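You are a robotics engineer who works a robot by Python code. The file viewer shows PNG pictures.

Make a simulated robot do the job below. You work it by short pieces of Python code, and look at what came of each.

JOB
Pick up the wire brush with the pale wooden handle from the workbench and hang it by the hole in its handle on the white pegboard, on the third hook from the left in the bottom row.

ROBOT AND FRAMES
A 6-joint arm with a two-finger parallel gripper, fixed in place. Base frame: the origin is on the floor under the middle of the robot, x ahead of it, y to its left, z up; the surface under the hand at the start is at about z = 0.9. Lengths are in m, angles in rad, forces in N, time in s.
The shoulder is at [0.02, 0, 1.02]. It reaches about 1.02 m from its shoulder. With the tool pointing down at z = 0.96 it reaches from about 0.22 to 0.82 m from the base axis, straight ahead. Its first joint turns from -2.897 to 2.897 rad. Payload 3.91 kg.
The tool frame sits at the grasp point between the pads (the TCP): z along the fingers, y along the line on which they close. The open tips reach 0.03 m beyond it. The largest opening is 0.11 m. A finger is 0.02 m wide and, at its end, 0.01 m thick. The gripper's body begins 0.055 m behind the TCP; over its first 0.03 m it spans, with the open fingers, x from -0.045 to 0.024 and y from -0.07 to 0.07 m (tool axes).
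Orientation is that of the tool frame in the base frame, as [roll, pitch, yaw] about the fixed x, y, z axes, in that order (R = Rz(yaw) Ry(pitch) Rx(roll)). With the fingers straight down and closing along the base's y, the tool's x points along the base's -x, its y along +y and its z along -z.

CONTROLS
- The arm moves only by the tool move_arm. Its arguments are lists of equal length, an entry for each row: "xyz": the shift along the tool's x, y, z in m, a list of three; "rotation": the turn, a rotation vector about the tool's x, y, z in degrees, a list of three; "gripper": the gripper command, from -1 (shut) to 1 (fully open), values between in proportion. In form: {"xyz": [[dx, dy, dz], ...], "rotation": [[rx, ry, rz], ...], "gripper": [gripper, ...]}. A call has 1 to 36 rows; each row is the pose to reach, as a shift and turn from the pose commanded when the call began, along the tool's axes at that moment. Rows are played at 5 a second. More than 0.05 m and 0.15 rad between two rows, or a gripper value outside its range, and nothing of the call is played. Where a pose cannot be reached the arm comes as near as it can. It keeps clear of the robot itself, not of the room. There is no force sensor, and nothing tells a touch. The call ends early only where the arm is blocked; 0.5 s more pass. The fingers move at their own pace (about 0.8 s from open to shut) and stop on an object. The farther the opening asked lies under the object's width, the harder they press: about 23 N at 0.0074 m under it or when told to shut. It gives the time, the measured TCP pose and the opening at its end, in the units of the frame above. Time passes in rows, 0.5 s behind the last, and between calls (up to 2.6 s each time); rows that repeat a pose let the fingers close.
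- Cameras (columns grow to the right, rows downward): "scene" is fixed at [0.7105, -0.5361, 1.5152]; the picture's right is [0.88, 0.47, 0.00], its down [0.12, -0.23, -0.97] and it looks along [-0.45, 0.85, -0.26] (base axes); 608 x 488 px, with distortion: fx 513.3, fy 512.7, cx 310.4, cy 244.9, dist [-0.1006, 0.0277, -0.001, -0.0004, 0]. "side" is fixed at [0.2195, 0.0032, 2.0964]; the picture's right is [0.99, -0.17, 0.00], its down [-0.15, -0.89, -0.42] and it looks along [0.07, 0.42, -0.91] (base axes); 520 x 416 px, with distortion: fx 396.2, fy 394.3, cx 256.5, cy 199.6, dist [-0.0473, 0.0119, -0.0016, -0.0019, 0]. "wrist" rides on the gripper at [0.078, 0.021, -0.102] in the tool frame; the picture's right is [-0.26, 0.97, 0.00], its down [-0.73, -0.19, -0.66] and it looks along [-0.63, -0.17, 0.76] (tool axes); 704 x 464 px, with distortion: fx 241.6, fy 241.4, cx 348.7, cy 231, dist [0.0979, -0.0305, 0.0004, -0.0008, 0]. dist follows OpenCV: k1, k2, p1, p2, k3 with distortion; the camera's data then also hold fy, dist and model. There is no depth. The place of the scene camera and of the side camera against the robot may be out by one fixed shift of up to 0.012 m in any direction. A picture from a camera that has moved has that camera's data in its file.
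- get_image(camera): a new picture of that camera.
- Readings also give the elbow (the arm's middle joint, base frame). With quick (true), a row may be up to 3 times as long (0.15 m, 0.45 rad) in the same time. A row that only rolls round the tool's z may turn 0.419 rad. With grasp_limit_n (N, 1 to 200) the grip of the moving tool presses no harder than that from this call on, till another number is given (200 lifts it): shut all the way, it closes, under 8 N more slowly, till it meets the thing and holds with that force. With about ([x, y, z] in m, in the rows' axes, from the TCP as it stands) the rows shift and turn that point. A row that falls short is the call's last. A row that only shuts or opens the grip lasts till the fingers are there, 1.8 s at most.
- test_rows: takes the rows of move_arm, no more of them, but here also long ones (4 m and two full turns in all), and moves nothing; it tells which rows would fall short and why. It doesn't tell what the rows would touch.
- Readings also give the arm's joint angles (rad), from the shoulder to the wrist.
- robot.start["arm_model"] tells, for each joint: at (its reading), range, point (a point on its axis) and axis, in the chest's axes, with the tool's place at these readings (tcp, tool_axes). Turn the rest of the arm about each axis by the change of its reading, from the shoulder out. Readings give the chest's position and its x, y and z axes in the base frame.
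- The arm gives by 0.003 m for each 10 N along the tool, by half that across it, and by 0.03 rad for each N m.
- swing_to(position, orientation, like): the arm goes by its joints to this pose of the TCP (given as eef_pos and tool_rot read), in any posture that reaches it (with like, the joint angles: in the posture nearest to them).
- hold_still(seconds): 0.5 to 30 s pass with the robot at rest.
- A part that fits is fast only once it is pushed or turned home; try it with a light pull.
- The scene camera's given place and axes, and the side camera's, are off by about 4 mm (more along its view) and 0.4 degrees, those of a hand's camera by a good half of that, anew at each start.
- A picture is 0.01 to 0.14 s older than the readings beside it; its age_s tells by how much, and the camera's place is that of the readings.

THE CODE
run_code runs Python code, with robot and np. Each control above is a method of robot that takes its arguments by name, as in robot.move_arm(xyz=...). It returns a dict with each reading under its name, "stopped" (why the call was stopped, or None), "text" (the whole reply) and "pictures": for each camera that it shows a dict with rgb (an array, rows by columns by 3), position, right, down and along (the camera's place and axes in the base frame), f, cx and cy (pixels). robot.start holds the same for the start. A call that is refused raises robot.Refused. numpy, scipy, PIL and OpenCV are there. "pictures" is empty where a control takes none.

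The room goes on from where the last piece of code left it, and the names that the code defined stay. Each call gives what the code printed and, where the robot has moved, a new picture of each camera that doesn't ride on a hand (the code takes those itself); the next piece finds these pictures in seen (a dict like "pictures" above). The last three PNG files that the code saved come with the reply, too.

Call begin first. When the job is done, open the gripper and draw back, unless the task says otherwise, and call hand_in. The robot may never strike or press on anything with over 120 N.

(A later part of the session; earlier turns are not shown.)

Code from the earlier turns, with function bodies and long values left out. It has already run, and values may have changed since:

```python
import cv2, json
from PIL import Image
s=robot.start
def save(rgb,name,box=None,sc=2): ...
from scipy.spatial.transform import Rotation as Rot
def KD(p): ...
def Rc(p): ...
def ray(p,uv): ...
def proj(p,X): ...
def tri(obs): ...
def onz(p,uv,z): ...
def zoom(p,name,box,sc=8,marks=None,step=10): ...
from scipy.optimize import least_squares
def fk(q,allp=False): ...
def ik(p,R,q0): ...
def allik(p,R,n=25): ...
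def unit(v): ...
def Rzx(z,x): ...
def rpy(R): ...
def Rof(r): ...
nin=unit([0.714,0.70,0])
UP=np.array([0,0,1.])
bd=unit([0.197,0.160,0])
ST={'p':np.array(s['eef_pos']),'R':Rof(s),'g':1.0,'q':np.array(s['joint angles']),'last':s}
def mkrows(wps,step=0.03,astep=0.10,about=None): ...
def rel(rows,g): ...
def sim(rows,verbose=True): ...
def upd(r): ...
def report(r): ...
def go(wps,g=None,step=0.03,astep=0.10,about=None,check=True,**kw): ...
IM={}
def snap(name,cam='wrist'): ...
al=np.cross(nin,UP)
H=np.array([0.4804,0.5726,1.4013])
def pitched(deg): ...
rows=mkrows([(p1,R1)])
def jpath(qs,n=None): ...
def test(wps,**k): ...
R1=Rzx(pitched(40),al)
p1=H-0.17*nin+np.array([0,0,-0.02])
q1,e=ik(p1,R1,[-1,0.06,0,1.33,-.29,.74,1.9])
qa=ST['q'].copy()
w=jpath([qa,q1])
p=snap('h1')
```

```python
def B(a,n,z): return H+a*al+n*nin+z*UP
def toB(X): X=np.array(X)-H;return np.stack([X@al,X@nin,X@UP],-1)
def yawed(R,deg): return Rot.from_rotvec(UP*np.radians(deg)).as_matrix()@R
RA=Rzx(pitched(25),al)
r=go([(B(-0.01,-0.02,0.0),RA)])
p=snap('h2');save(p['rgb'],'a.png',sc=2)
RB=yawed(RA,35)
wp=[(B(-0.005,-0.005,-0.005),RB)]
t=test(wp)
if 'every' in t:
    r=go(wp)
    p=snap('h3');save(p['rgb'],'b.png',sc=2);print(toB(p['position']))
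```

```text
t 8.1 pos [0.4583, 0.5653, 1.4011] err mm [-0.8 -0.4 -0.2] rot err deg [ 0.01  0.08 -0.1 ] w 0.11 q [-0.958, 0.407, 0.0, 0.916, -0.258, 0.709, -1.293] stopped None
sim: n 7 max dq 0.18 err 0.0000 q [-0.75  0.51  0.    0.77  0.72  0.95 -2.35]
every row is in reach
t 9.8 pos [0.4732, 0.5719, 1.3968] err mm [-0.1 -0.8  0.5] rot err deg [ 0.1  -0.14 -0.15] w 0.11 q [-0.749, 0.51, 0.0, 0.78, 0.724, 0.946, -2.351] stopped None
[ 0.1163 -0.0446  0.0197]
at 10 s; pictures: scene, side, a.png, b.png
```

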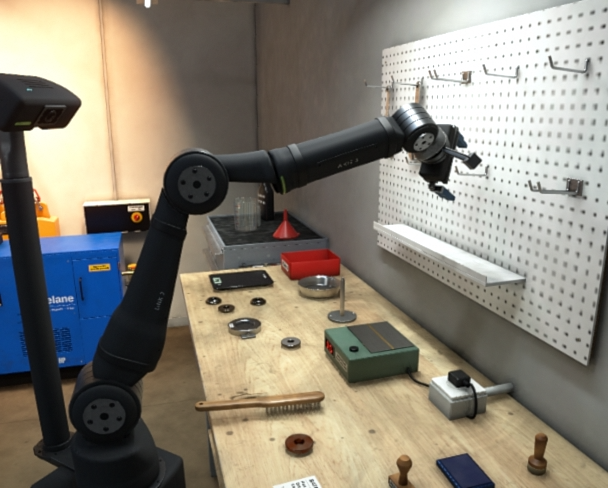

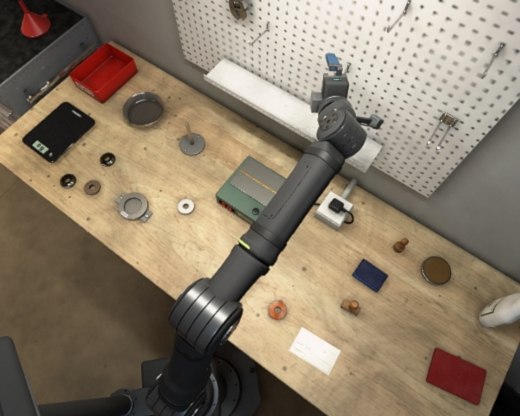

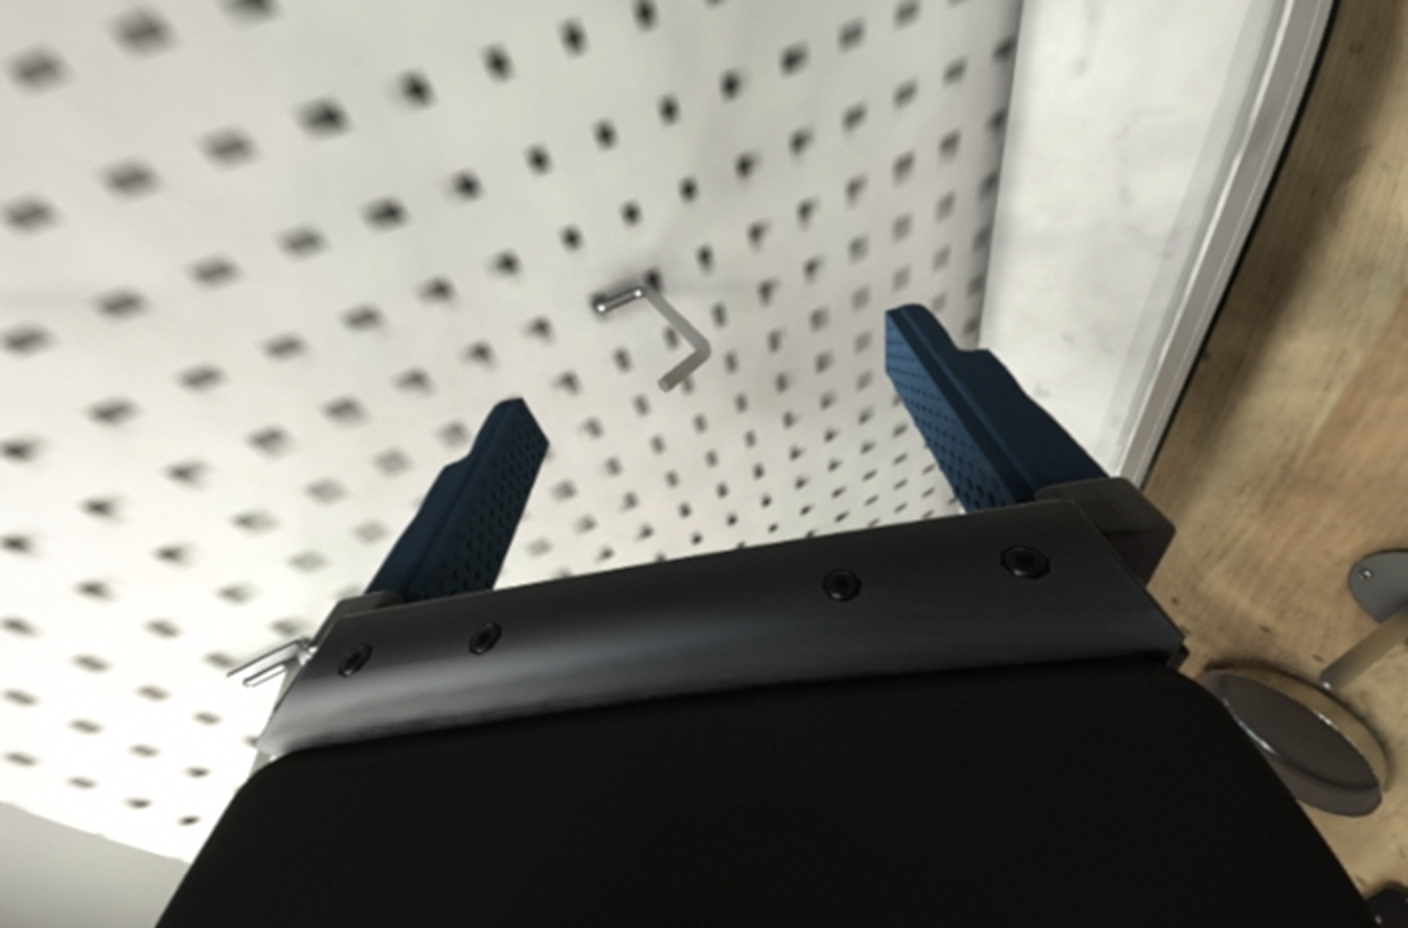

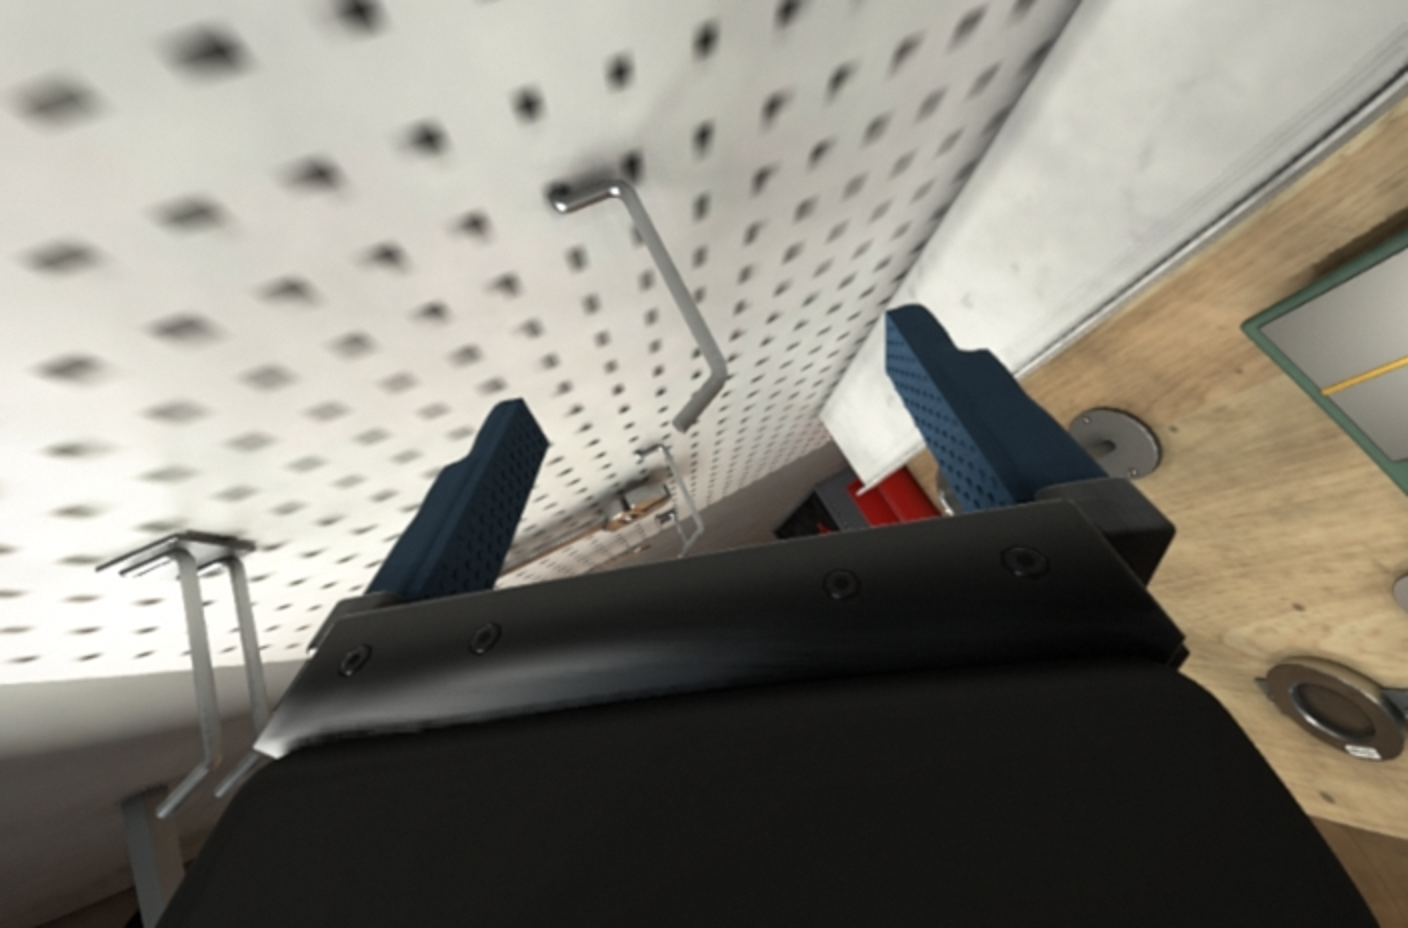

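```python
def rolled(R,deg): return R@Rot.from_rotvec([0,0,np.radians(deg)]).as_matrix()
RC=Rzx(pitched(25),UP+0.25*al)
wp=[(B(-0.01,-0.05,0.0),RA),(B(-0.0,-0.05,-0.02),RC),(B(-0.0,-0.01,-0.03),RC)]
t=test(wp)
if 'every' in t:
    r=go(wp)
    p=snap('h4');save(p['rgb'],'a.png',sc=2);print(toB(p['position']))
RD=yawed(Rzx(pitched(25),UP+0.25*al),30)
RE=yawed(Rzx(pitched(25),UP+0.5*al),-25)
print(test([(B(0,-0.01,-0.03),RE)]))
```

```text
sim: n 23 max dq 0.19 err 0.0000 q [-0.94  0.42  0.    0.98 -0.25  0.64 -2.6 ]
every row is in reach
t 15.0 pos [0.4732, 0.5657, 1.37] err mm [-0.1  0.1 -1.3] rot err deg [ 0.11  0.06 -0.14] w 0.11 q [-0.937, 0.414, 0.0, 0.979, -0.246, 0.634, -2.601] stopped None
[ 0.0397 -0.0728  0.0754]
sim: n 6 max dq 0.19 err 0.0000 q [-1.07  0.51  0.    0.84 -0.82  0.96 -1.73]
every row is in reach
every row is in reach
at 15 s; pictures: scene, side, a.png
```

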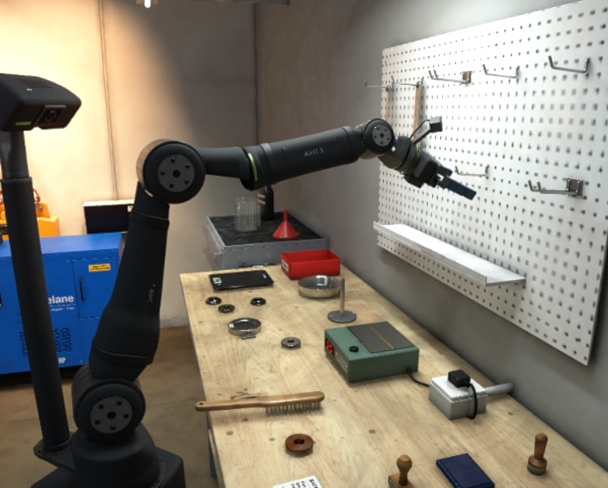

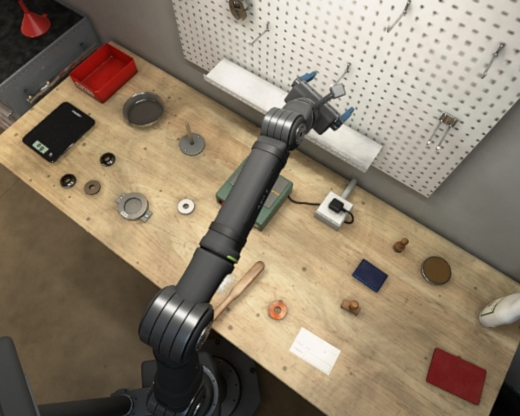

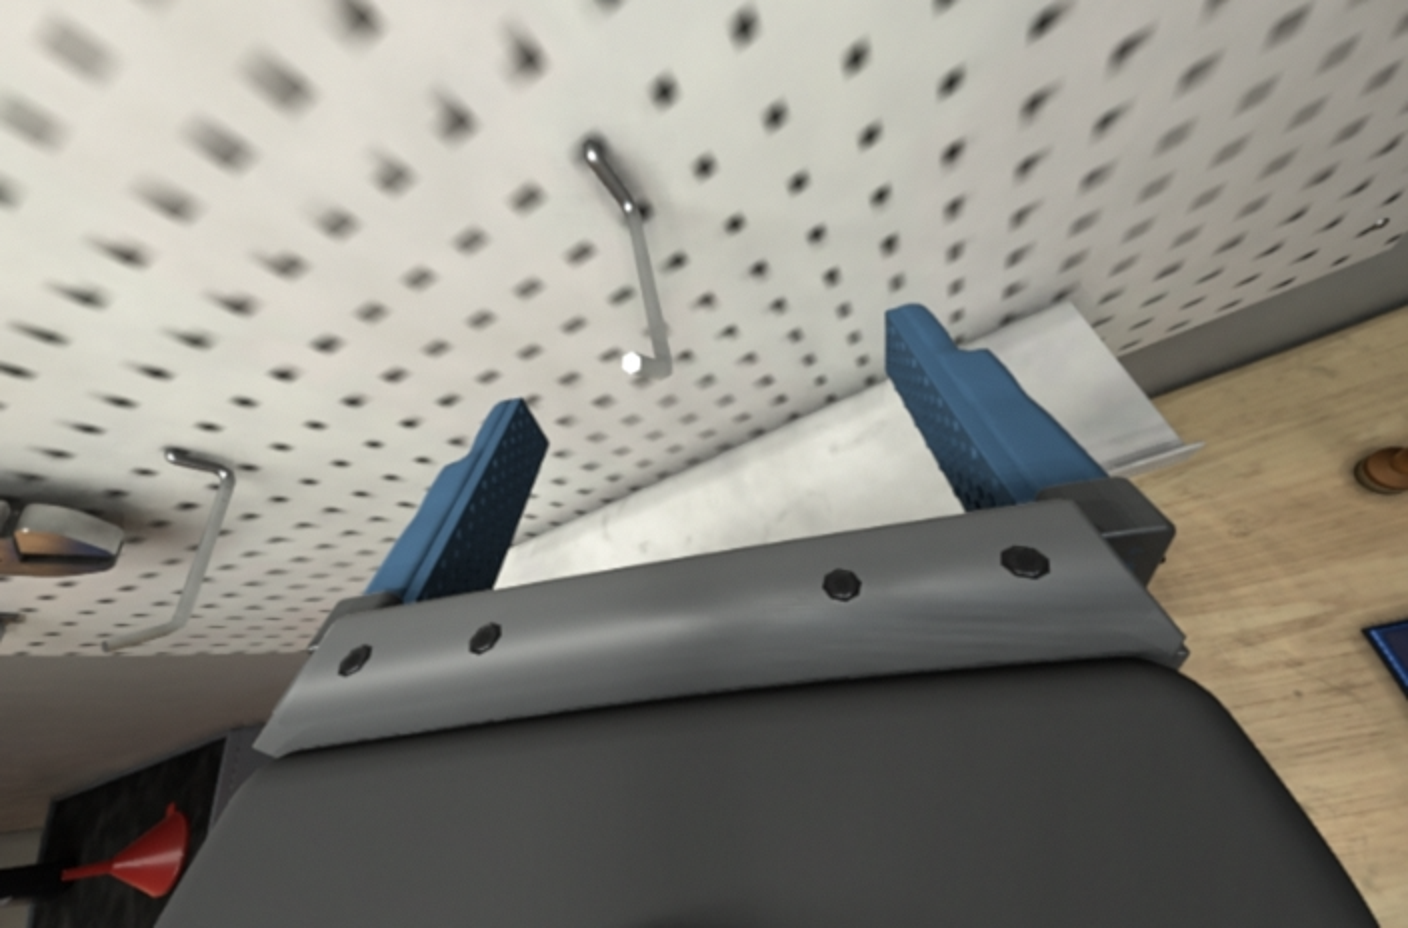

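```python
RE=yawed(Rzx(pitched(25),UP-0.1*al),-35)
wp=[(B(0,-0.01,-0.045),RE)]
t=test(wp)
if 'every' in t:
    r=go(wp)
    p=snap('h5');print(toB(p['position']))
RF=yawed(Rzx(pitched(15),UP+0.9*al),30)
wp=[(B(-0.0,-0.04,-0.04),RC),(B(-0.03,-0.01,-0.035),RF)]
t=test(wp)
if 'every' in t:
    r=go(wp)
    p=snap('h6');print(toB(p['position']))
def tile(ims,name,cols=3):
    h=max(i.shape[0] for i in ims);w=max(i.shape[1] for i in ims)
    rows=(len(ims)+cols-1)//cols;T=np.zeros((h*rows,w*cols,3),np.uint8)
    for k,i in enumerate(ims): T[(k//cols)*h:(k//cols)*h+i.shape[0],(k%cols)*w:(k%cols)*w+i.shape[1]]=i
    Image.fromarray(T).save(name)
def zc(p,X,half=30,sc=8,marks=None,step=10):
    u,v=proj(p,X) if len(X)==3 else X
    hh,ww=np.asarray(p['rgb']).shape[:2]
    u=int(np.clip(u,half,ww-half));v=int(np.clip(v,half,hh-half))
    return zoom(p,None,(u-half,v-half,u+half,v+half),sc,marks,step)
names=[k for k in IM if k[0]=='h']
tile([zc(IM[k],B(0,0.005,-0.01),25,10) for k in names],'a.png')
save(IM['h5']['rgb'],'b.png',sc=2);save(IM['h6']['rgb'],'c.png',sc=2)
```

```text
sim: n 6 max dq 0.17 err 0.0000 q [-1.1   0.57  0.    0.79 -0.95  1.12 -2.18]
every row is in reach
t 16.7 pos [0.4728, 0.5657, 1.3568] err mm [-0.5  0.1  0.5] rot err deg [ 0.18 -0.13 -0.06] w 0.11 q [-1.105, 0.572, 0.0, 0.791, -0.953, 1.122, -2.175] stopped None
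[-0.0262 -0.0649  0.0696]
sim: n 12 max dq 0.22 err 0.0415 q [-0.86  0.44  0.    0.98  0.6   0.6  -3.  ]
would fall short: row 10, 11, 12 (row 10: joint 6 at its end (1 is at the shoulder); short by 0.002 m and 0.052 rad; another posture of the arm reaches the last pose)
Traceback (most recent call last):
  File "code9", line 26, in <module>
    save(IM['h5']['rgb'],'b.png',sc=2);save(IM['h6']['rgb'],'c.png',sc=2)
                                            ~~^^^^^^
KeyError: 'h6'
at 17 s; pictures: scene, side, a.png, b.png
```

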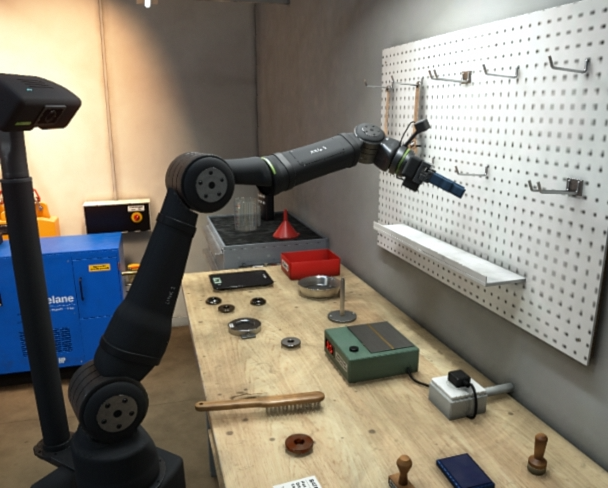

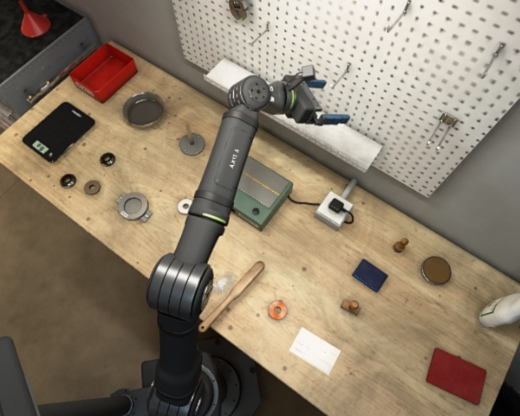

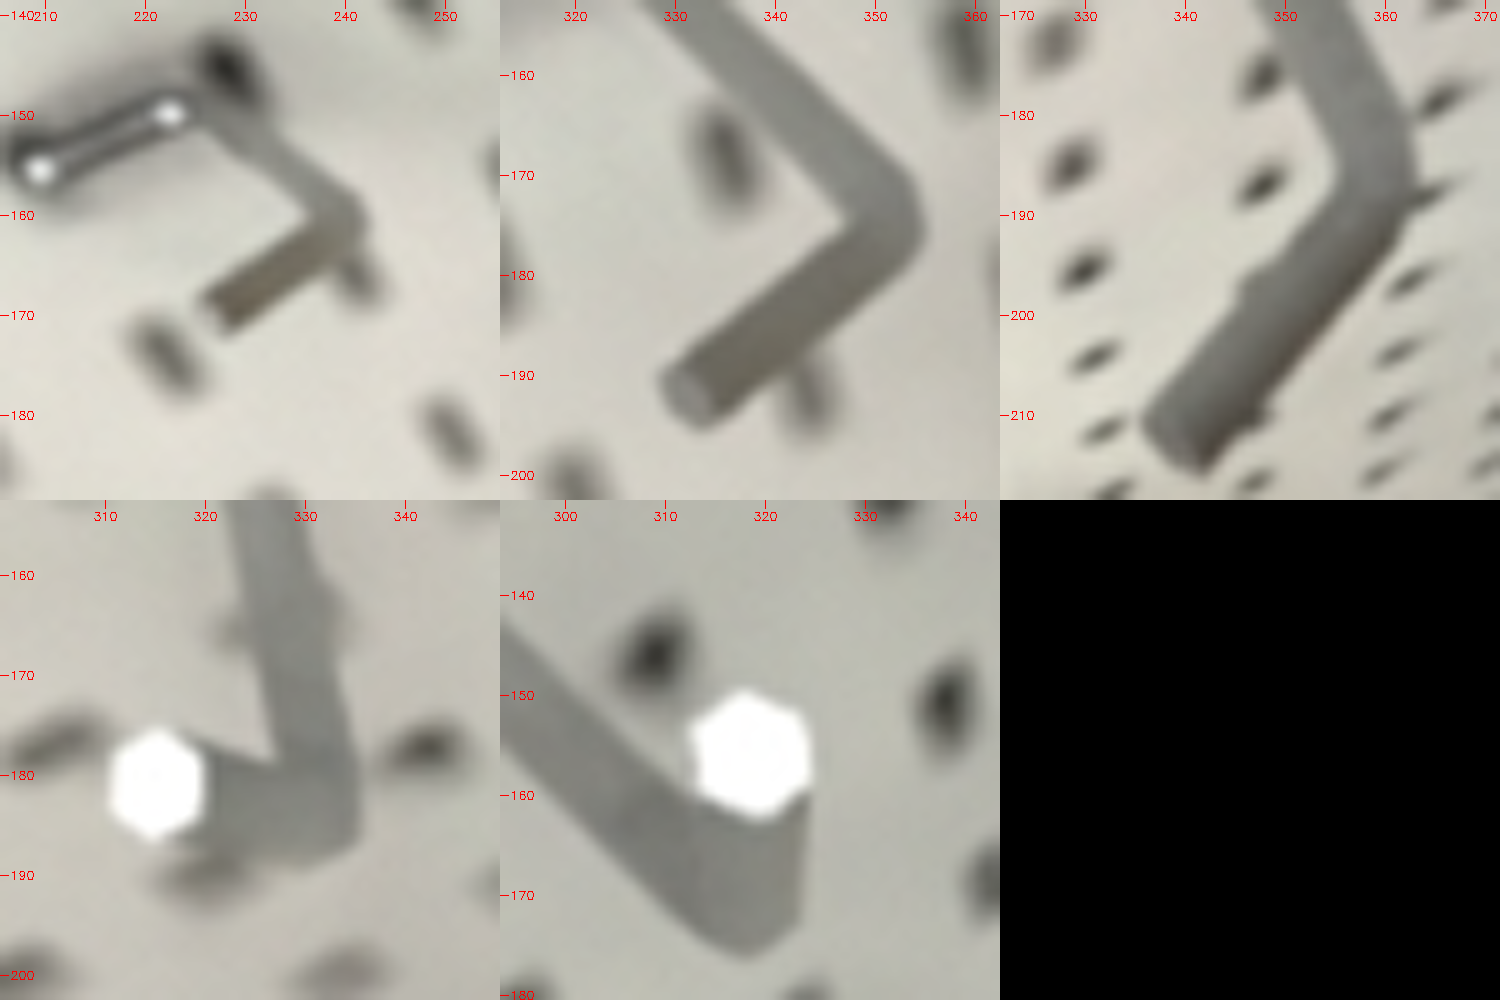

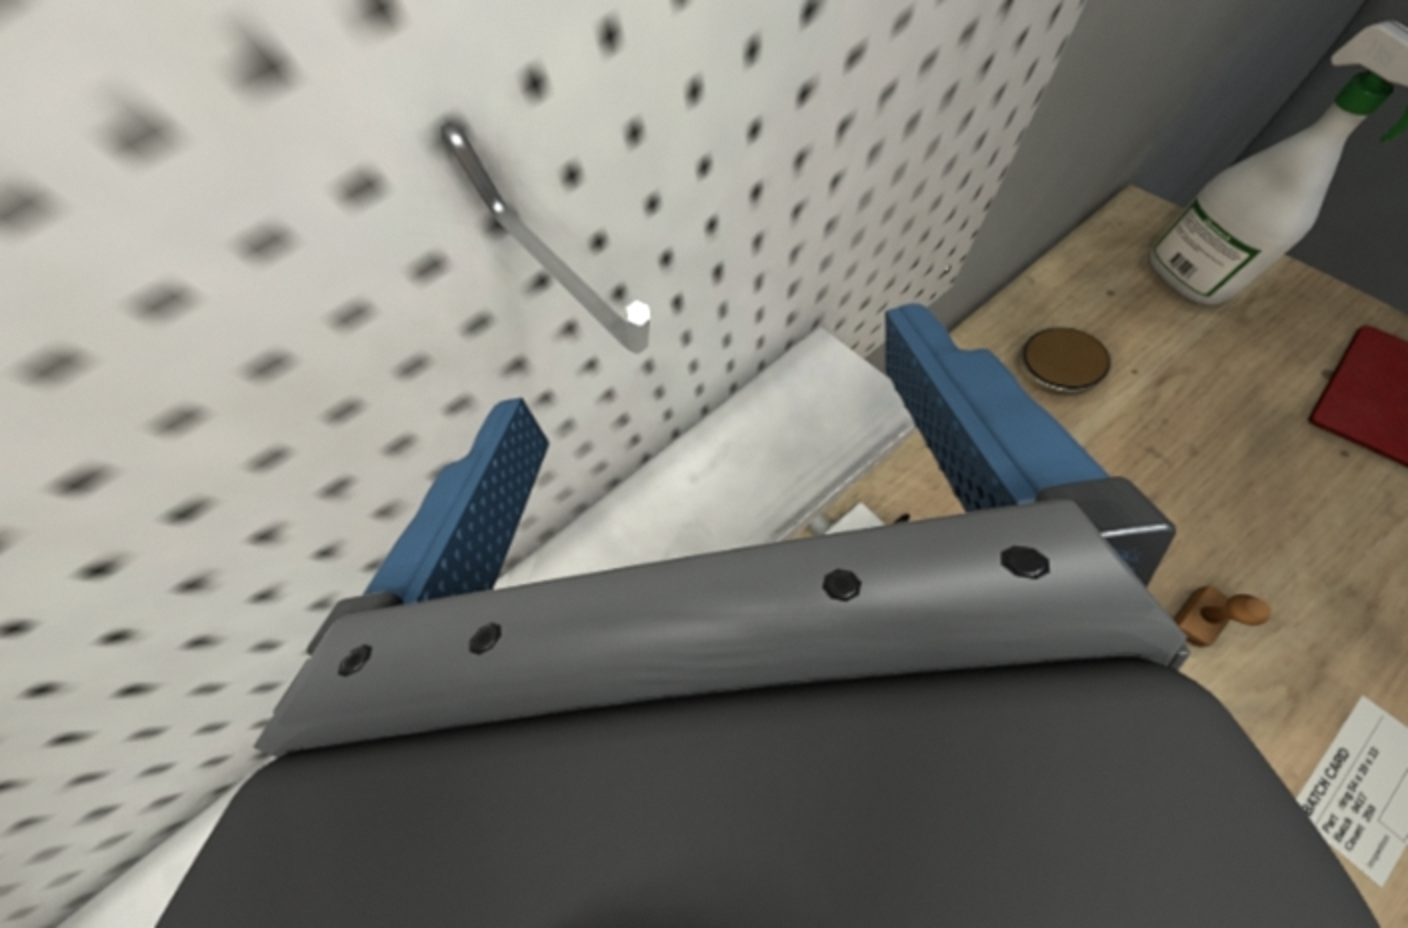

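```python
tipobs={'h1':(226.5,170.2),'h2':(331.2,192.6),'h3':(339,213.3),'h4':(315.2,180.8),'h5':(318.6,156.0)}
X,e=tri([(IM[k],v) for k,v in tipobs.items()]);print('tip',X,toB(X),e)
bendobs={'h1':(240.5,160),'h2':(353,174.5),'h3':(360.8,187),'h4':(332,186),'h5':(318,173.5)}
X,e=tri([(IM[k],v) for k,v in bendobs.items()]);print('bend',X,toB(X),e)
# peg hole one right of and level with the lower peg hole
hobs={'h1':(215,124),'h2':(315.5,106.5),'h3':(309.5,36),'h4':(352,83),'h5':(285.5,87.5)}
X,e=tri([(IM[k],v) for k,v in hobs.items()]);print('hole',X,toB(X),e)
for k in names:
    p=IM[k];print(k,p['tR'].T@(p['position']-p['tp']),np.degrees(Rot.from_matrix(p['tR'].T@Rc(p)).as_rotvec()))
```

```text
tip [0.4784 0.5732 1.3993] [-0.0018 -0.0011 -0.002 ] [array([0.3, 1.5]), array([ 0.1, -1.2]), array([ 0.6, -1.1]), array([-0.5,  0.9]), array([ 1.5, -1.9])]
bend [0.484  0.5789 1.3814] [-0.002   0.007  -0.0199] [array([0.6, 1.8]), array([-0. , -0.8]), array([ 0.9, -1.1]), array([-0.2,  0.4]), array([ 1.5, -2.1])]
hole [0.5557 0.6135 1.3711] [ 0.0235  0.0824 -0.0302] [array([0.1, 0.9]), array([-0.6, -1.3]), array([ 0.9, -1. ]), array([-0.8,  1.3]), array([ 0.2, -0.8])]
h1 [ 0.0778  0.0213 -0.1012] [-28.6469 -37.3154  99.9729]
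h2 [ 0.0762  0.0215 -0.0997] [-28.5599 -37.2     99.8623]
h3 [ 0.077   0.0207 -0.1018] [-28.7041 -37.1554  99.875 ]
h4 [ 0.0784  0.0196 -0.1019] [-28.599  -37.4767  99.747 ]
h5 [ 0.077   0.0185 -0.102 ] [-28.8039 -37.2315  99.932 ]
at 17 s; pictures: none, as the robot has not moved
```

```python
from scipy import ndimage as ndi
PITCH=0.0254
G0=np.array([0.5557,0.6135,1.3711])-PITCH*al   # lower peg hole of hook 3
RB0=np.array([al,nin,UP]).T
def gray(p): return np.asarray(p['rgb']).astype(float).mean(2)
def blobs(p):
    g=gray(p);bg=cv2.medianBlur(g.astype(np.uint8),31).astype(float)
    bg=np.maximum(bg,1)
    d=ndi.gaussian_filter(1-g/bg,0.8)
    m=(d>0.12)
    L,n=ndi.label(m);out=[]
    for i,sl in enumerate(ndi.find_objects(L)):
        mm=L[sl]==i+1;A=mm.sum()
        if A<8 or A>1200: continue
        if sl[0].start==0 or sl[1].start==0 or sl[0].stop>=g.shape[0] or sl[1].stop>=g.shape[1]: continue
        if bg[sl].min()<120: continue
        w=(d[sl]-0.1)*mm;yy,xx=np.mgrid[sl]
        out.append(((w*xx).sum()/w.sum(),(w*yy).sum()/w.sum(),A))
    return np.array(out)
def camd(p,x):
    q=dict(p);R=Rot.from_rotvec(x[3:]).as_matrix()@Rc(p)
    q['position']=np.array(p['position'])+x[:3];q['right'],q['down'],q['along']=R.T;return q
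IJ=np.array([(i,j) for i in range(-14,11) for j in range(-6,10) if not(i==0 and j in(0,1,-1,-2))])
def grid(G0,RB,ij,pitch=PITCH): return G0+np.outer(ij[:,0],RB[:,0])*pitch+np.outer(ij[:,1],RB[:,2])*pitch
def match(p,G0,RB,bl,tol=5,pitch=PITCH):
    P=grid(G0,RB,IJ,pitch);Xc=(P-p['position'])@Rc(p)
    ok=(Xc[:,2]>0.03)&(np.hypot(Xc[:,0],Xc[:,1])/np.maximum(Xc[:,2],1e-3)<1.6)&(np.linalg.norm(Xc,axis=1)<0.33)
    uv=proj(p,P[ok]);ij=IJ[ok]
    D=np.linalg.norm(uv[:,None]-bl[None,:,:2],axis=2);k=D.argmin(1);g=D.min(1)<tol
    return ij[g],bl[k[g],:2]
def pnp(p,G0,RB,tols=(6,4,2.5,2),pitch=PITCH):
    bl=blobs(p);x=np.zeros(6)
    for tol in tols:
        ij,uv=match(camd(p,x),G0,RB,bl,tol,pitch)
        f=lambda x:np.r_[(proj(camd(p,x),grid(G0,RB,ij,pitch))-uv).ravel(),x[:3]/0.005,x[3:]/0.02]
        r=least_squares(f,x,loss='soft_l1',f_scale=0.7);x=r.x
    return camd(p,x),x,ij,uv,np.sqrt(np.mean(r.fun[:-6]**2))
M={}
for k in names:
    q,x,ij,uv,e=pnp(IM[k],G0,RB0);M[k]=(q,x,ij,uv)
    print(k,len(ij),round(e,2),np.round(x[:3]@RB0*1e3,1),np.round(np.degrees(x[3:]@RB0),2))
for nm,ob in (('tip',tipobs),('bend',bendobs)):
    X,e=tri([(M[k][0],v) for k,v in ob.items()]);print(nm,X,(X-G0)@RB0,e)
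zoom(IM['h4'],'a.png',(0,0,704,464),2,marks=proj(M['h4'][0],grid(G0,RB0,M['h4'][2])),step=50);
```

```text
Traceback (most recent call last):
  File "code11", line 41, in <module>
    q,x,ij,uv,e=pnp(IM[k],G0,RB0);M[k]=(q,x,ij,uv)
                ~~~^^^^^^^^^^^^^^
  File "code11", line 35, in pnp
    ij,uv=match(camd(p,x),G0,RB,bl,tol,pitch)
          ~~~~~^^^^^^^^^^^^^^^^^^^^^^^^^^^^^^
  File "code11", line 29, in match
    uv=proj(p,P[ok]);ij=IJ[ok]
  File "code2", line 16, in proj
    return uv[:,0,:].squeeze()
           ~~^^^^^^^
TypeError: 'NoneType' object is not subscriptable
at 17 s; pictures: none, as the robot has not moved
```

```python
def match(p,G0,RB,bl,tol=5,pitch=PITCH):
    P=grid(G0,RB,IJ,pitch);Xc=(P-p['position'])@Rc(p)
    dd=(G0-p['position'])@RB[:,1]
    ok=(Xc[:,2]>0.03)&(np.hypot(Xc[:,0],Xc[:,1])/np.maximum(Xc[:,2],1e-3)<1.6)&(np.linalg.norm(Xc,axis=1)<dd*1.9)
    uv=proj(p,P[ok]);ij=IJ[ok]
    D=np.linalg.norm(uv[:,None]-bl[None,:,:2],axis=2);k=D.argmin(1);g=D.min(1)<tol
    return ij[g],bl[k[g],:2]
M={}
for k in names:
    q,x,ij,uv,e=pnp(IM[k],G0,RB0);M[k]=(q,x,ij,uv)
    print(k,len(ij),round(e,2),np.round(x[:3]@RB0*1e3,1),np.round(np.degrees(x[3:]@RB0),2))
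for nm,ob in (('tip',tipobs),('bend',bendobs)):
    X,e=tri([(M[k][0],v) for k,v in ob.items()]);print(nm,X,(X-G0)@RB0,e)
zoom(IM['h4'],'a.png',(0,0,704,464),2,marks=proj(M['h4'][0],grid(G0,RB0,M['h4'][2])),step=50);
```

```text
h1 175 0.38 [-3.5 -1.8 -0. ] [ 0.13 -0.16 -0.55]
h2 111 0.49 [-0.6 -1.  -0.6] [ 0.21 -0.07 -0.54]
h3 40 0.6 [-1.2 -0.5 -0.5] [-0.01  0.   -0.59]
h4 82 0.48 [-0.9 -0.1  0.5] [-0.17  0.09 -0.4 ]
h5 58 0.6 [-0.1  1.   1. ] [-0.32 -0.01 -0.37]
tip [0.4784 0.5738 1.3993] [-0.0003 -0.083   0.0282] [array([-0.1,  0.4]), array([-0.2, -0.1]), array([ 0.1, -0.6]), array([0.1, 0.3]), array([0.5, 0.3])]
bend [0.4841 0.5794 1.3813] [-0.0003 -0.075   0.0102] [array([0.3, 0.8]), array([-0.3,  0.3]), array([ 0.5, -0.8]), array([ 0.4, -0.2]), array([ 0.7, -0.5])]
at 17 s; pictures: a.png
```

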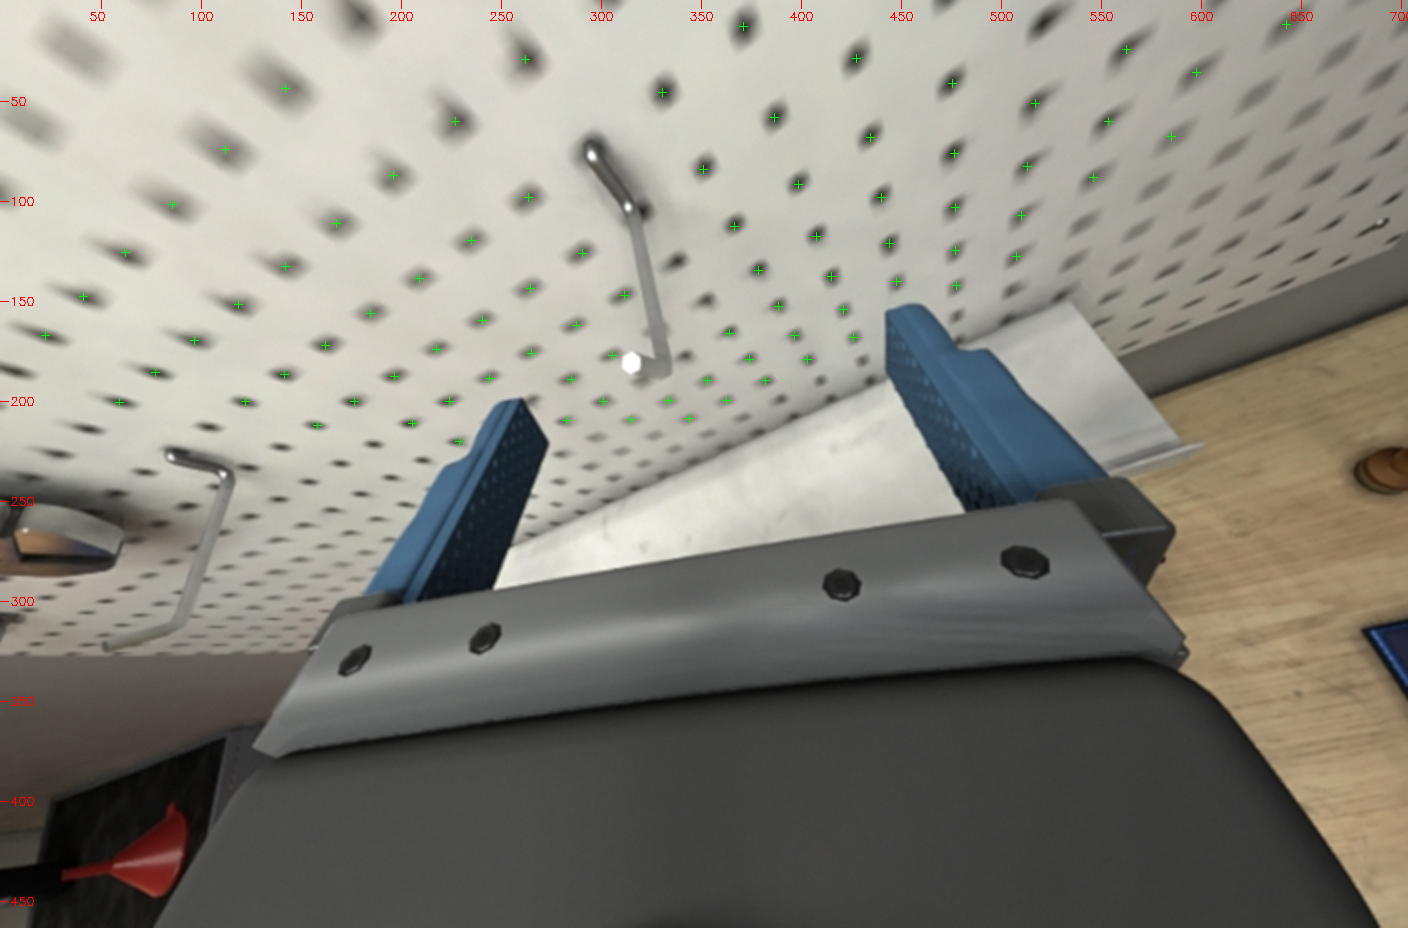

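```python
def toG(X): return (np.array(X)-G0)@RB0
def fromG(c): return G0+np.array(c)@RB0.T
def ona(p,uv,a=0):
    o,d=ray(p,uv);o=toG(o);d=d@RB0;return o+d*(a-o[0])/d[0]
print('h3 base bend',ona(M['h3'][0],(309.5,93.5)),'mid',ona(M['h3'][0],(335.5,139)),'bend',ona(M['h3'][0],(360.8,187)),'tip',ona(M['h3'][0],(339,213.3)))
print('h2 base bend',ona(M['h2'][0],(322,145)))
tile([zoom(IM['h4'],None,(520,140,620,250),6),zoom(IM['h3'],None,(395,190,475,260),8),zoom(IM['h3'],None,(270,70,380,225),4.5)],'a.png')
zoom(IM['h1'],'b.png',(300,0,460,280),4,step=20)
zoom(IM['h2'],'c.png',(480,0,704,260),4,step=20);
```

```text
h3 base bend [-0.     -0.006   0.0072] mid [ 0.     -0.0418  0.0085] bend [ 0.     -0.0754  0.0108] tip [ 0.     -0.0834  0.0284]
h2 base bend [ 0.     -0.0071  0.0065]
at 17 s; pictures: a.png, b.png, c.png
```

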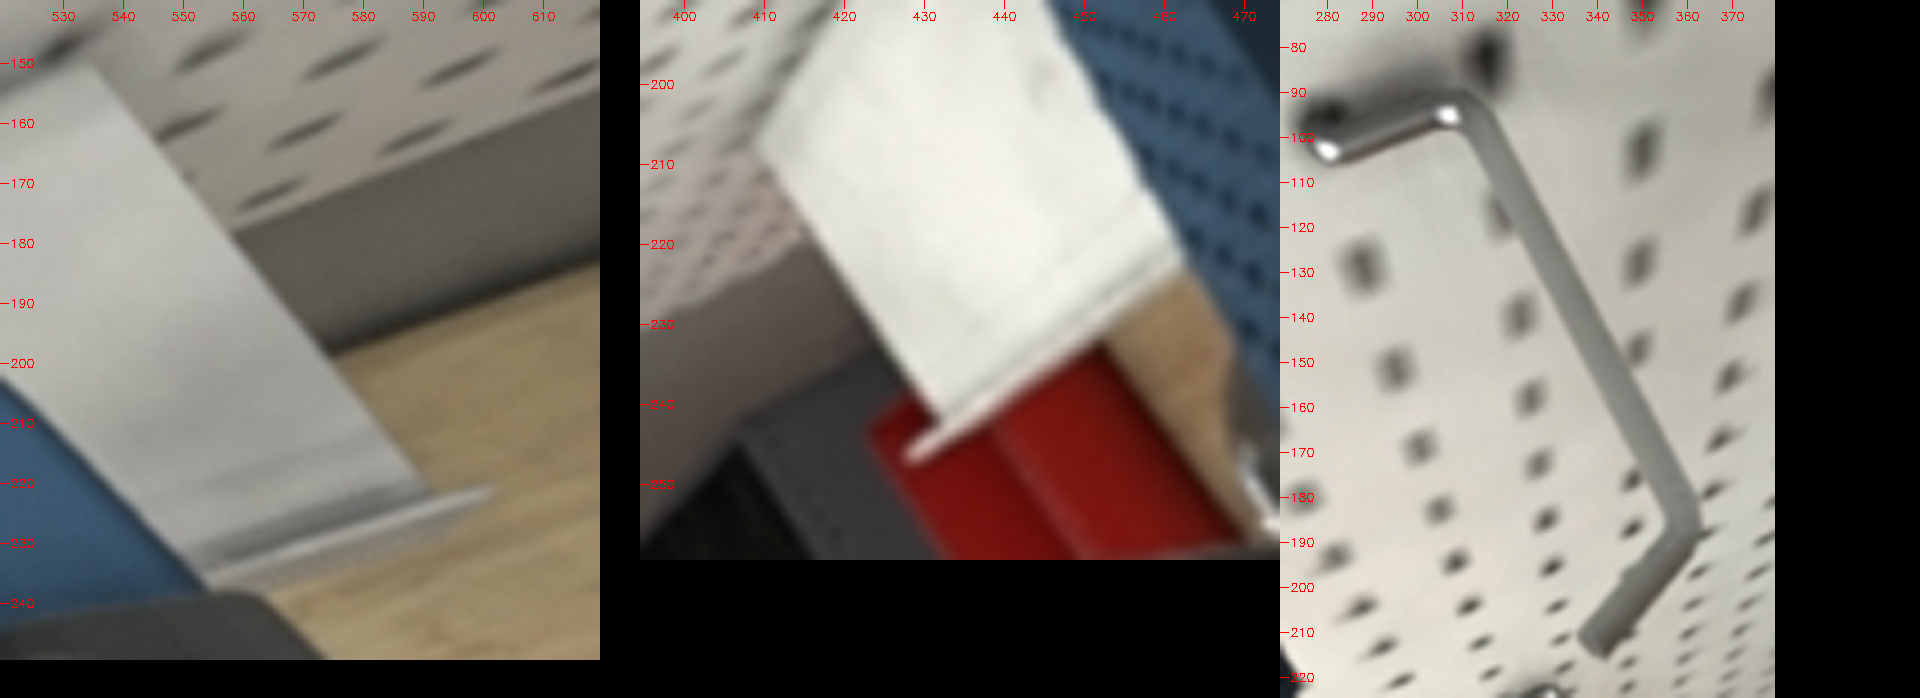

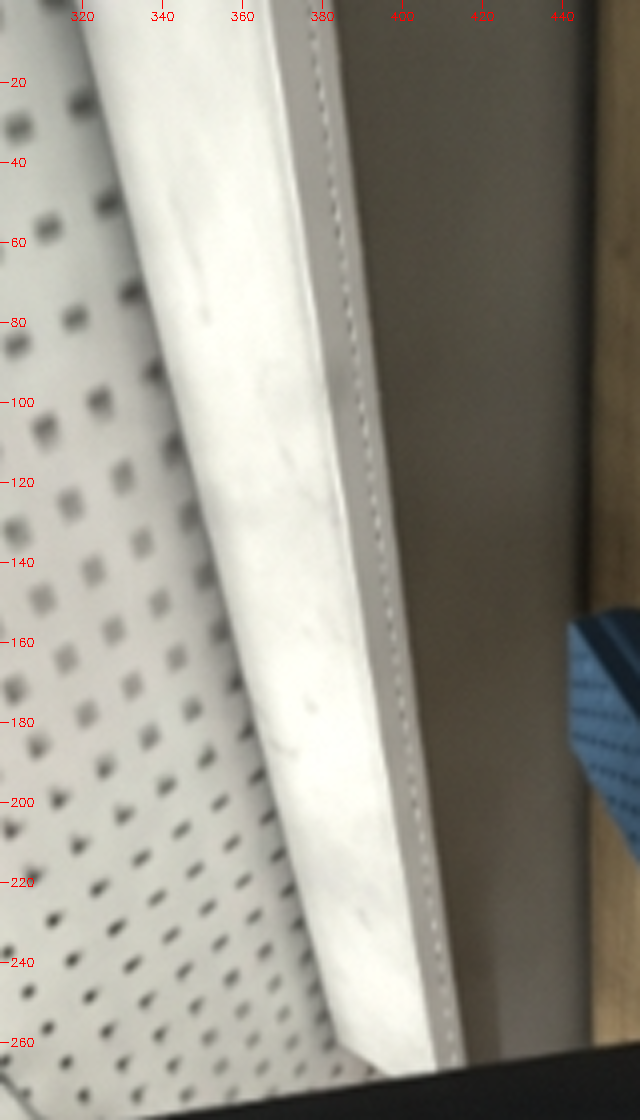

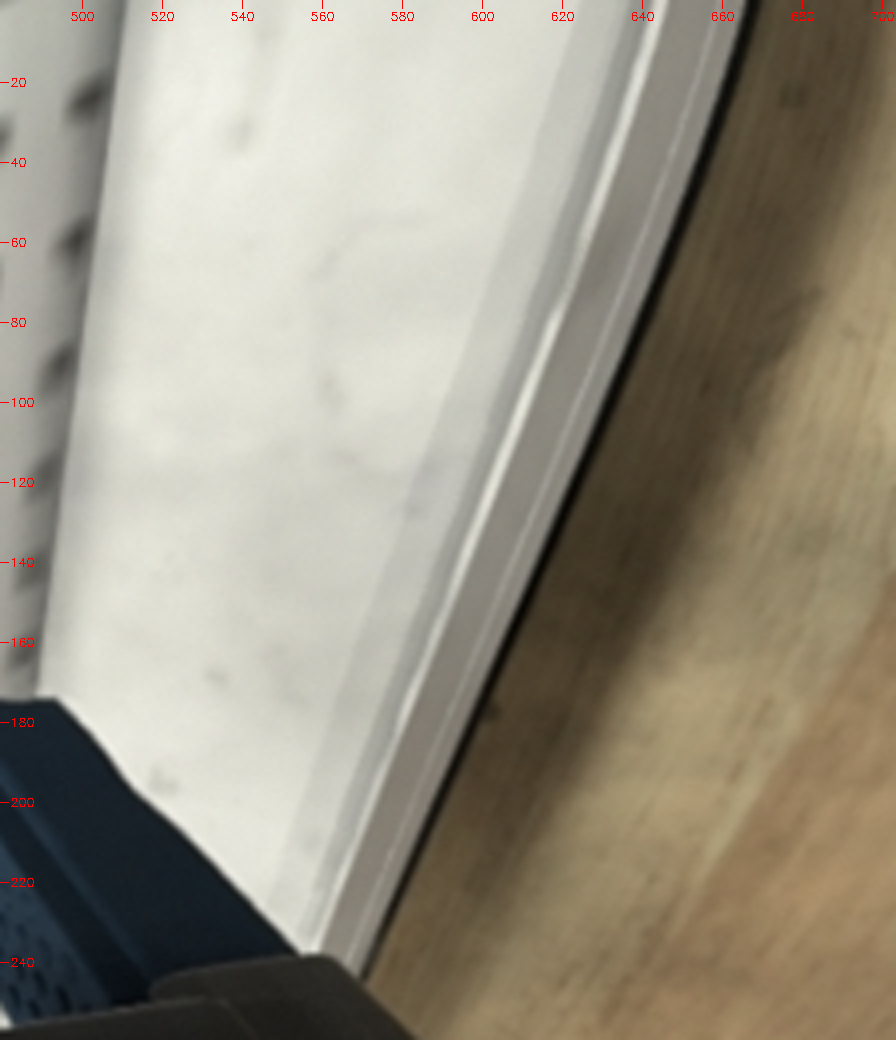

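```python
def line_nz(obs):
    A=[];b=[]
    for k,uv in obs:
        o,d=ray(M[k][0],uv);o=toG(o)[1:];d=unit((d@RB0)[1:]);nn=np.array([-d[1],d[0]]);A.append(nn);b.append(nn@o)
    x=np.linalg.lstsq(np.array(A),np.array(b),rcond=None)[0];return x,np.round((np.array(A)@x-b)*1e3,1)
print('lip top',line_nz([('h1',(373.5,40)),('h1',(393.5,160)),('h2',(611.5,100)),('h2',(635,40)),('h3',(428,247.3)),('h4',(602,221.7))]))
print('lip bottom',line_nz([('h1',(388,40)),('h1',(403.5,160)),('h2',(630,100)),('h2',(653,40)),('h4',(564,238.7))]))
print('back',line_nz([('h1',(330,40)),('h1',(357,160)),('h2',(497.5,100)),('h3',(409,208)),('h4',(534.5,150))]))
print(toG(tri([(M['h4'][0],(534.5,150)),(M['h5'][0],(409.5,162.5))])[0]))
# path to a view of the brush from above
hole0=np.array([0.0892,0.1652,0.9328])
Rg=Rzx(-UP,-bd)
pv=hole0+0.11*bd+np.array([0,0,0.11])
qv,e=ik(pv,Rg,[-1,0.1,0,2.2,0,.8,.3]);print(qv,e)
qm,e=ik(B(0,-0.15,-0.05),Rzx(pitched(45),UP+1.0*al),[-1,.2,0,1.2,-.2,.9,-2]);print(qm,e)
w=[(B(0,-0.06,-0.04),RE)]+[]
ST0=dict(ST)
qq,_,_=sim(mkrows(w));ST['q']=qq
w+=jpath([qm,qv]);ST.update(ST0)
print(np.array([toG(x[0]) for x in w])[::3])
t=test(w)
```

```text
lip top (array([-0.0974, -0.1745]), array([-1. ,  1.7, -1.2, -0.3,  0.3,  0.6]))
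lip bottom (array([-0.0974, -0.1952]), array([-0.6,  1.2, -0.7, -0.7,  0.8]))
back (array([-0.0041, -0.1815]), array([ 2.5, -1.9, -1.1,  0.3,  0.3]))
[ 0.156  -0.0015 -0.1856]
[-0.9887 -0.1054  0.      2.0844  0.      1.1627  0.3065] 8.31587559544781e-13
[-0.9725  0.1821  0.      1.1683 -0.163   1.0215 -1.9605] 5.521200207215275e-08
sim: n 2 max dq 0.09 err 0.0000 q [-1.13  0.44  0.    0.96 -0.98  1.12 -2.12]
[[ 0.0019 -0.1424 -0.0098]
 [ 0.0103 -0.167  -0.0212]
 [ 0.0105 -0.1941 -0.0258]
 [ 0.0047 -0.2227 -0.0227]
 [ 0.0023 -0.249  -0.0477]
 [ 0.0036 -0.2767 -0.0889]
 [ 0.0056 -0.3078 -0.1293]
 [ 0.0082 -0.342  -0.1684]
 [ 0.0115 -0.3792 -0.2061]
 [ 0.0155 -0.4192 -0.2421]
 [ 0.0202 -0.4617 -0.2762]
 [ 0.0254 -0.5064 -0.3082]]
sim: n 37 max dq 0.09 err 0.0000 q [-0.99 -0.11  0.    2.08  0.    1.16  0.31]
every row is in reach
at 17 s; pictures: scene, side
```

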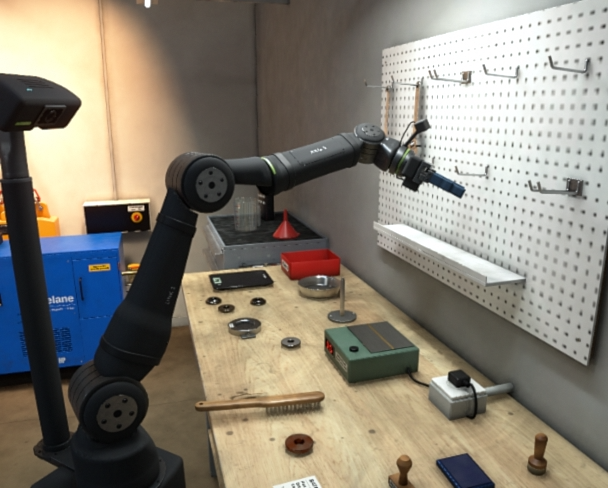

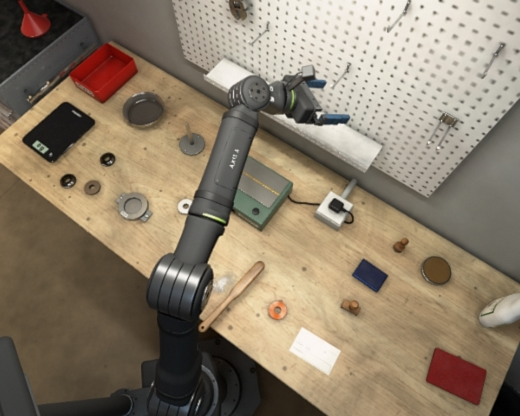

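```python
r=go(w)
p=snap('b1');save(p['rgb'],'a.png',sc=2)
```

```text
t 24.9 pos [0.1752, 0.2338, 1.0439] err mm [ 0.6 -0.7  1.1] rot err deg [ 0.22 -0.12 -0.03] w 0.11 q [-0.984, -0.108, 0.0, 2.086, 0.002, 1.162, 0.3] stopped None
at 25 s; pictures: scene, side, a.png
```

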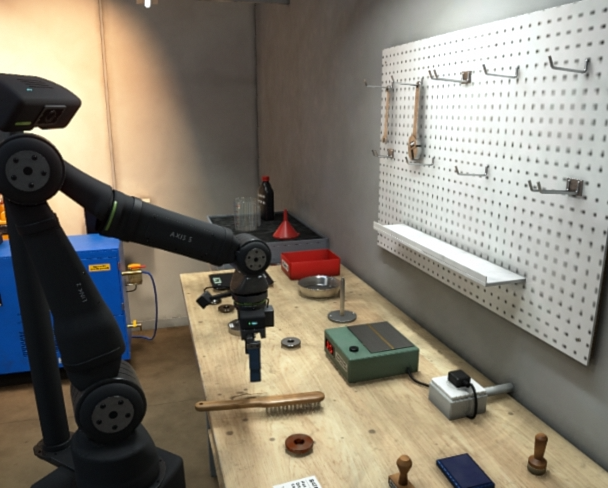

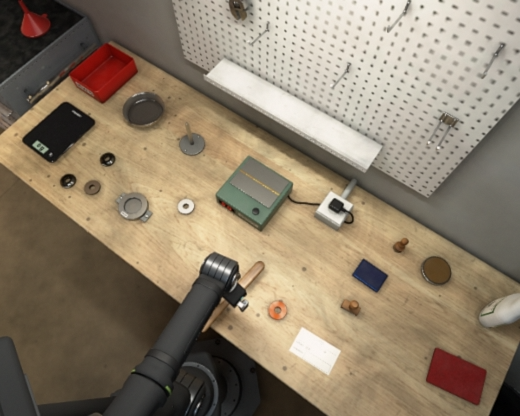

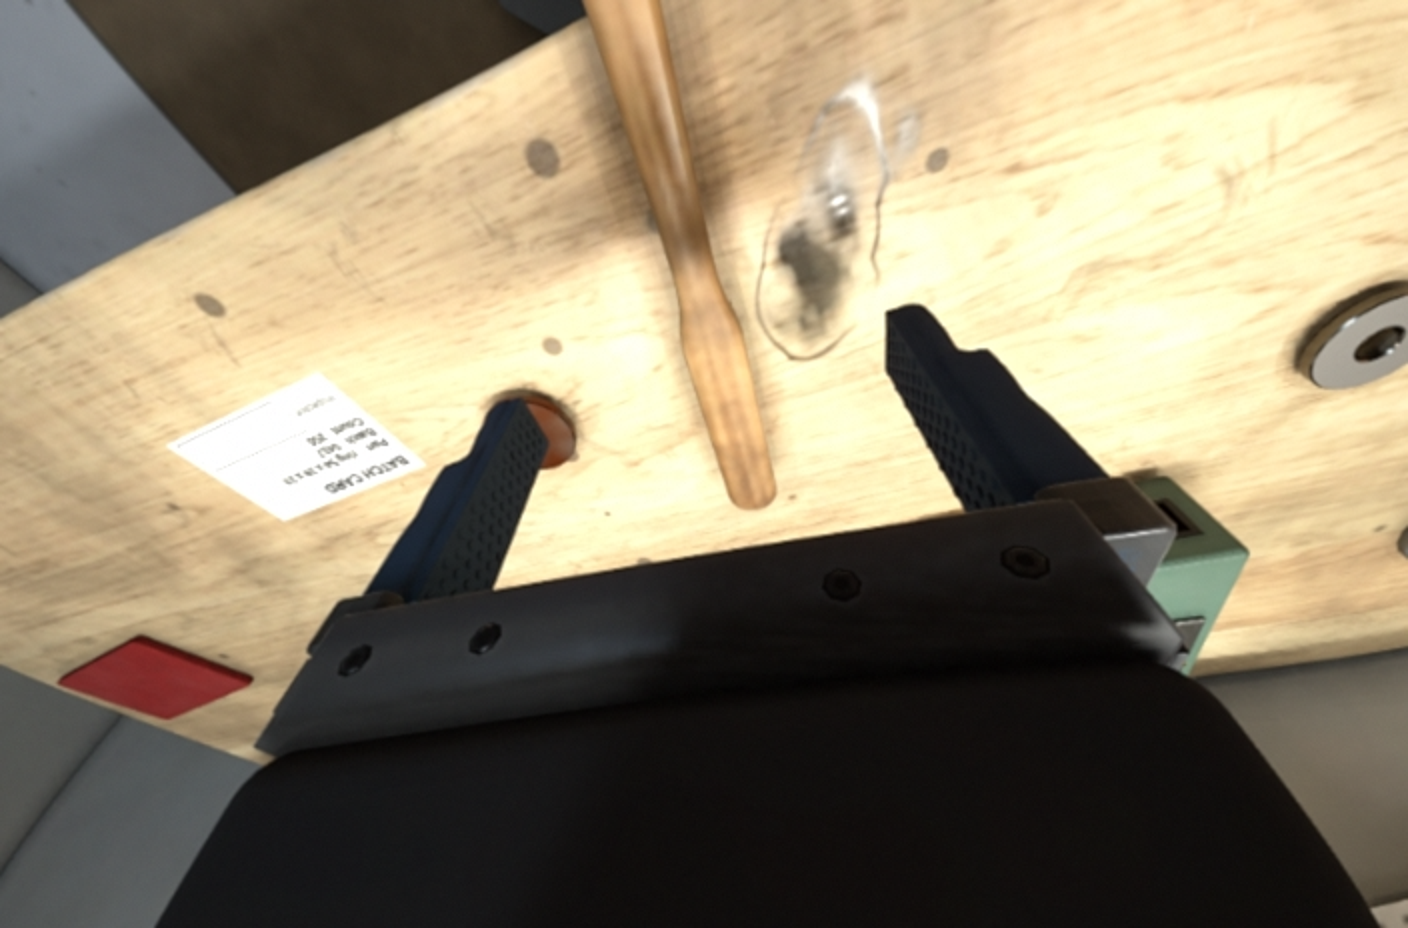

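```python
def pitch_about(R,axis,deg): return Rot.from_rotvec(unit(axis)*np.radians(deg)).as_matrix()@R
bl_=np.cross(UP,bd)  # left of brush
wp=[(hole0+0.055*bd+np.array([0,0,0.05]),Rg)]
t=test(wp)
if 'every' in t:
    r=go(wp);p=snap('b2');save(p['rgb'],'a.png',sc=2)
wp=[(hole0+0.06*bd+np.array([0,0,0.06]),yawed(Rg,80))]
t=test(wp)
if 'every' in t:
    r=go(wp);p=snap('b3');save(p['rgb'],'b.png',sc=2)
wp=[(hole0+0.15*bd-0.06*bl_+np.array([0,0,0.06]),yawed(Rg,80))]
t=test(wp)
if 'every' in t:
    r=go(wp);p=snap('b4');save(p['rgb'],'c.png',sc=2)
```

```text
sim: n 3 max dq 0.07 err 0.0000 q [-1.06 -0.14  0.    2.29  0.    0.99  0.38]
every row is in reach
t 26.0 pos [0.132, 0.1989, 0.9818] err mm [ 0.1 -1.  -1. ] rot err deg [ 0.22 -0.12 -0.03] w 0.11 q [-1.058, -0.145, 0.0, 2.293, 0.002, 0.99, 0.375] stopped None
sim: n 14 max dq 0.10 err 0.0000 q [-1.05 -0.15  0.    2.27  0.    1.03 -1.03]
every row is in reach
t 29.1 pos [0.1365, 0.2029, 0.9931] err mm [ 0.7 -0.1  0.3] rot err deg [-0.07  0.13 -0.16] w 0.11 q [-1.051, -0.148, 0.0, 2.265, 0.002, 1.026, -1.026] stopped None
sim: n 4 max dq 0.09 err 0.0000 q [-0.76  0.05  0.    2.1   0.    1.   -1.32]
every row is in reach
t 30.3 pos [0.2428, 0.211, 0.9933] err mm [-0.7 -2.2  0.5] rot err deg [-0.08  0.39 -0.27] w 0.11 q [-0.761, 0.047, 0.0, 2.1, 0.003, 0.998, -1.314] stopped None
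at 30 s; pictures: scene, side, a.png, b.png, c.png
```

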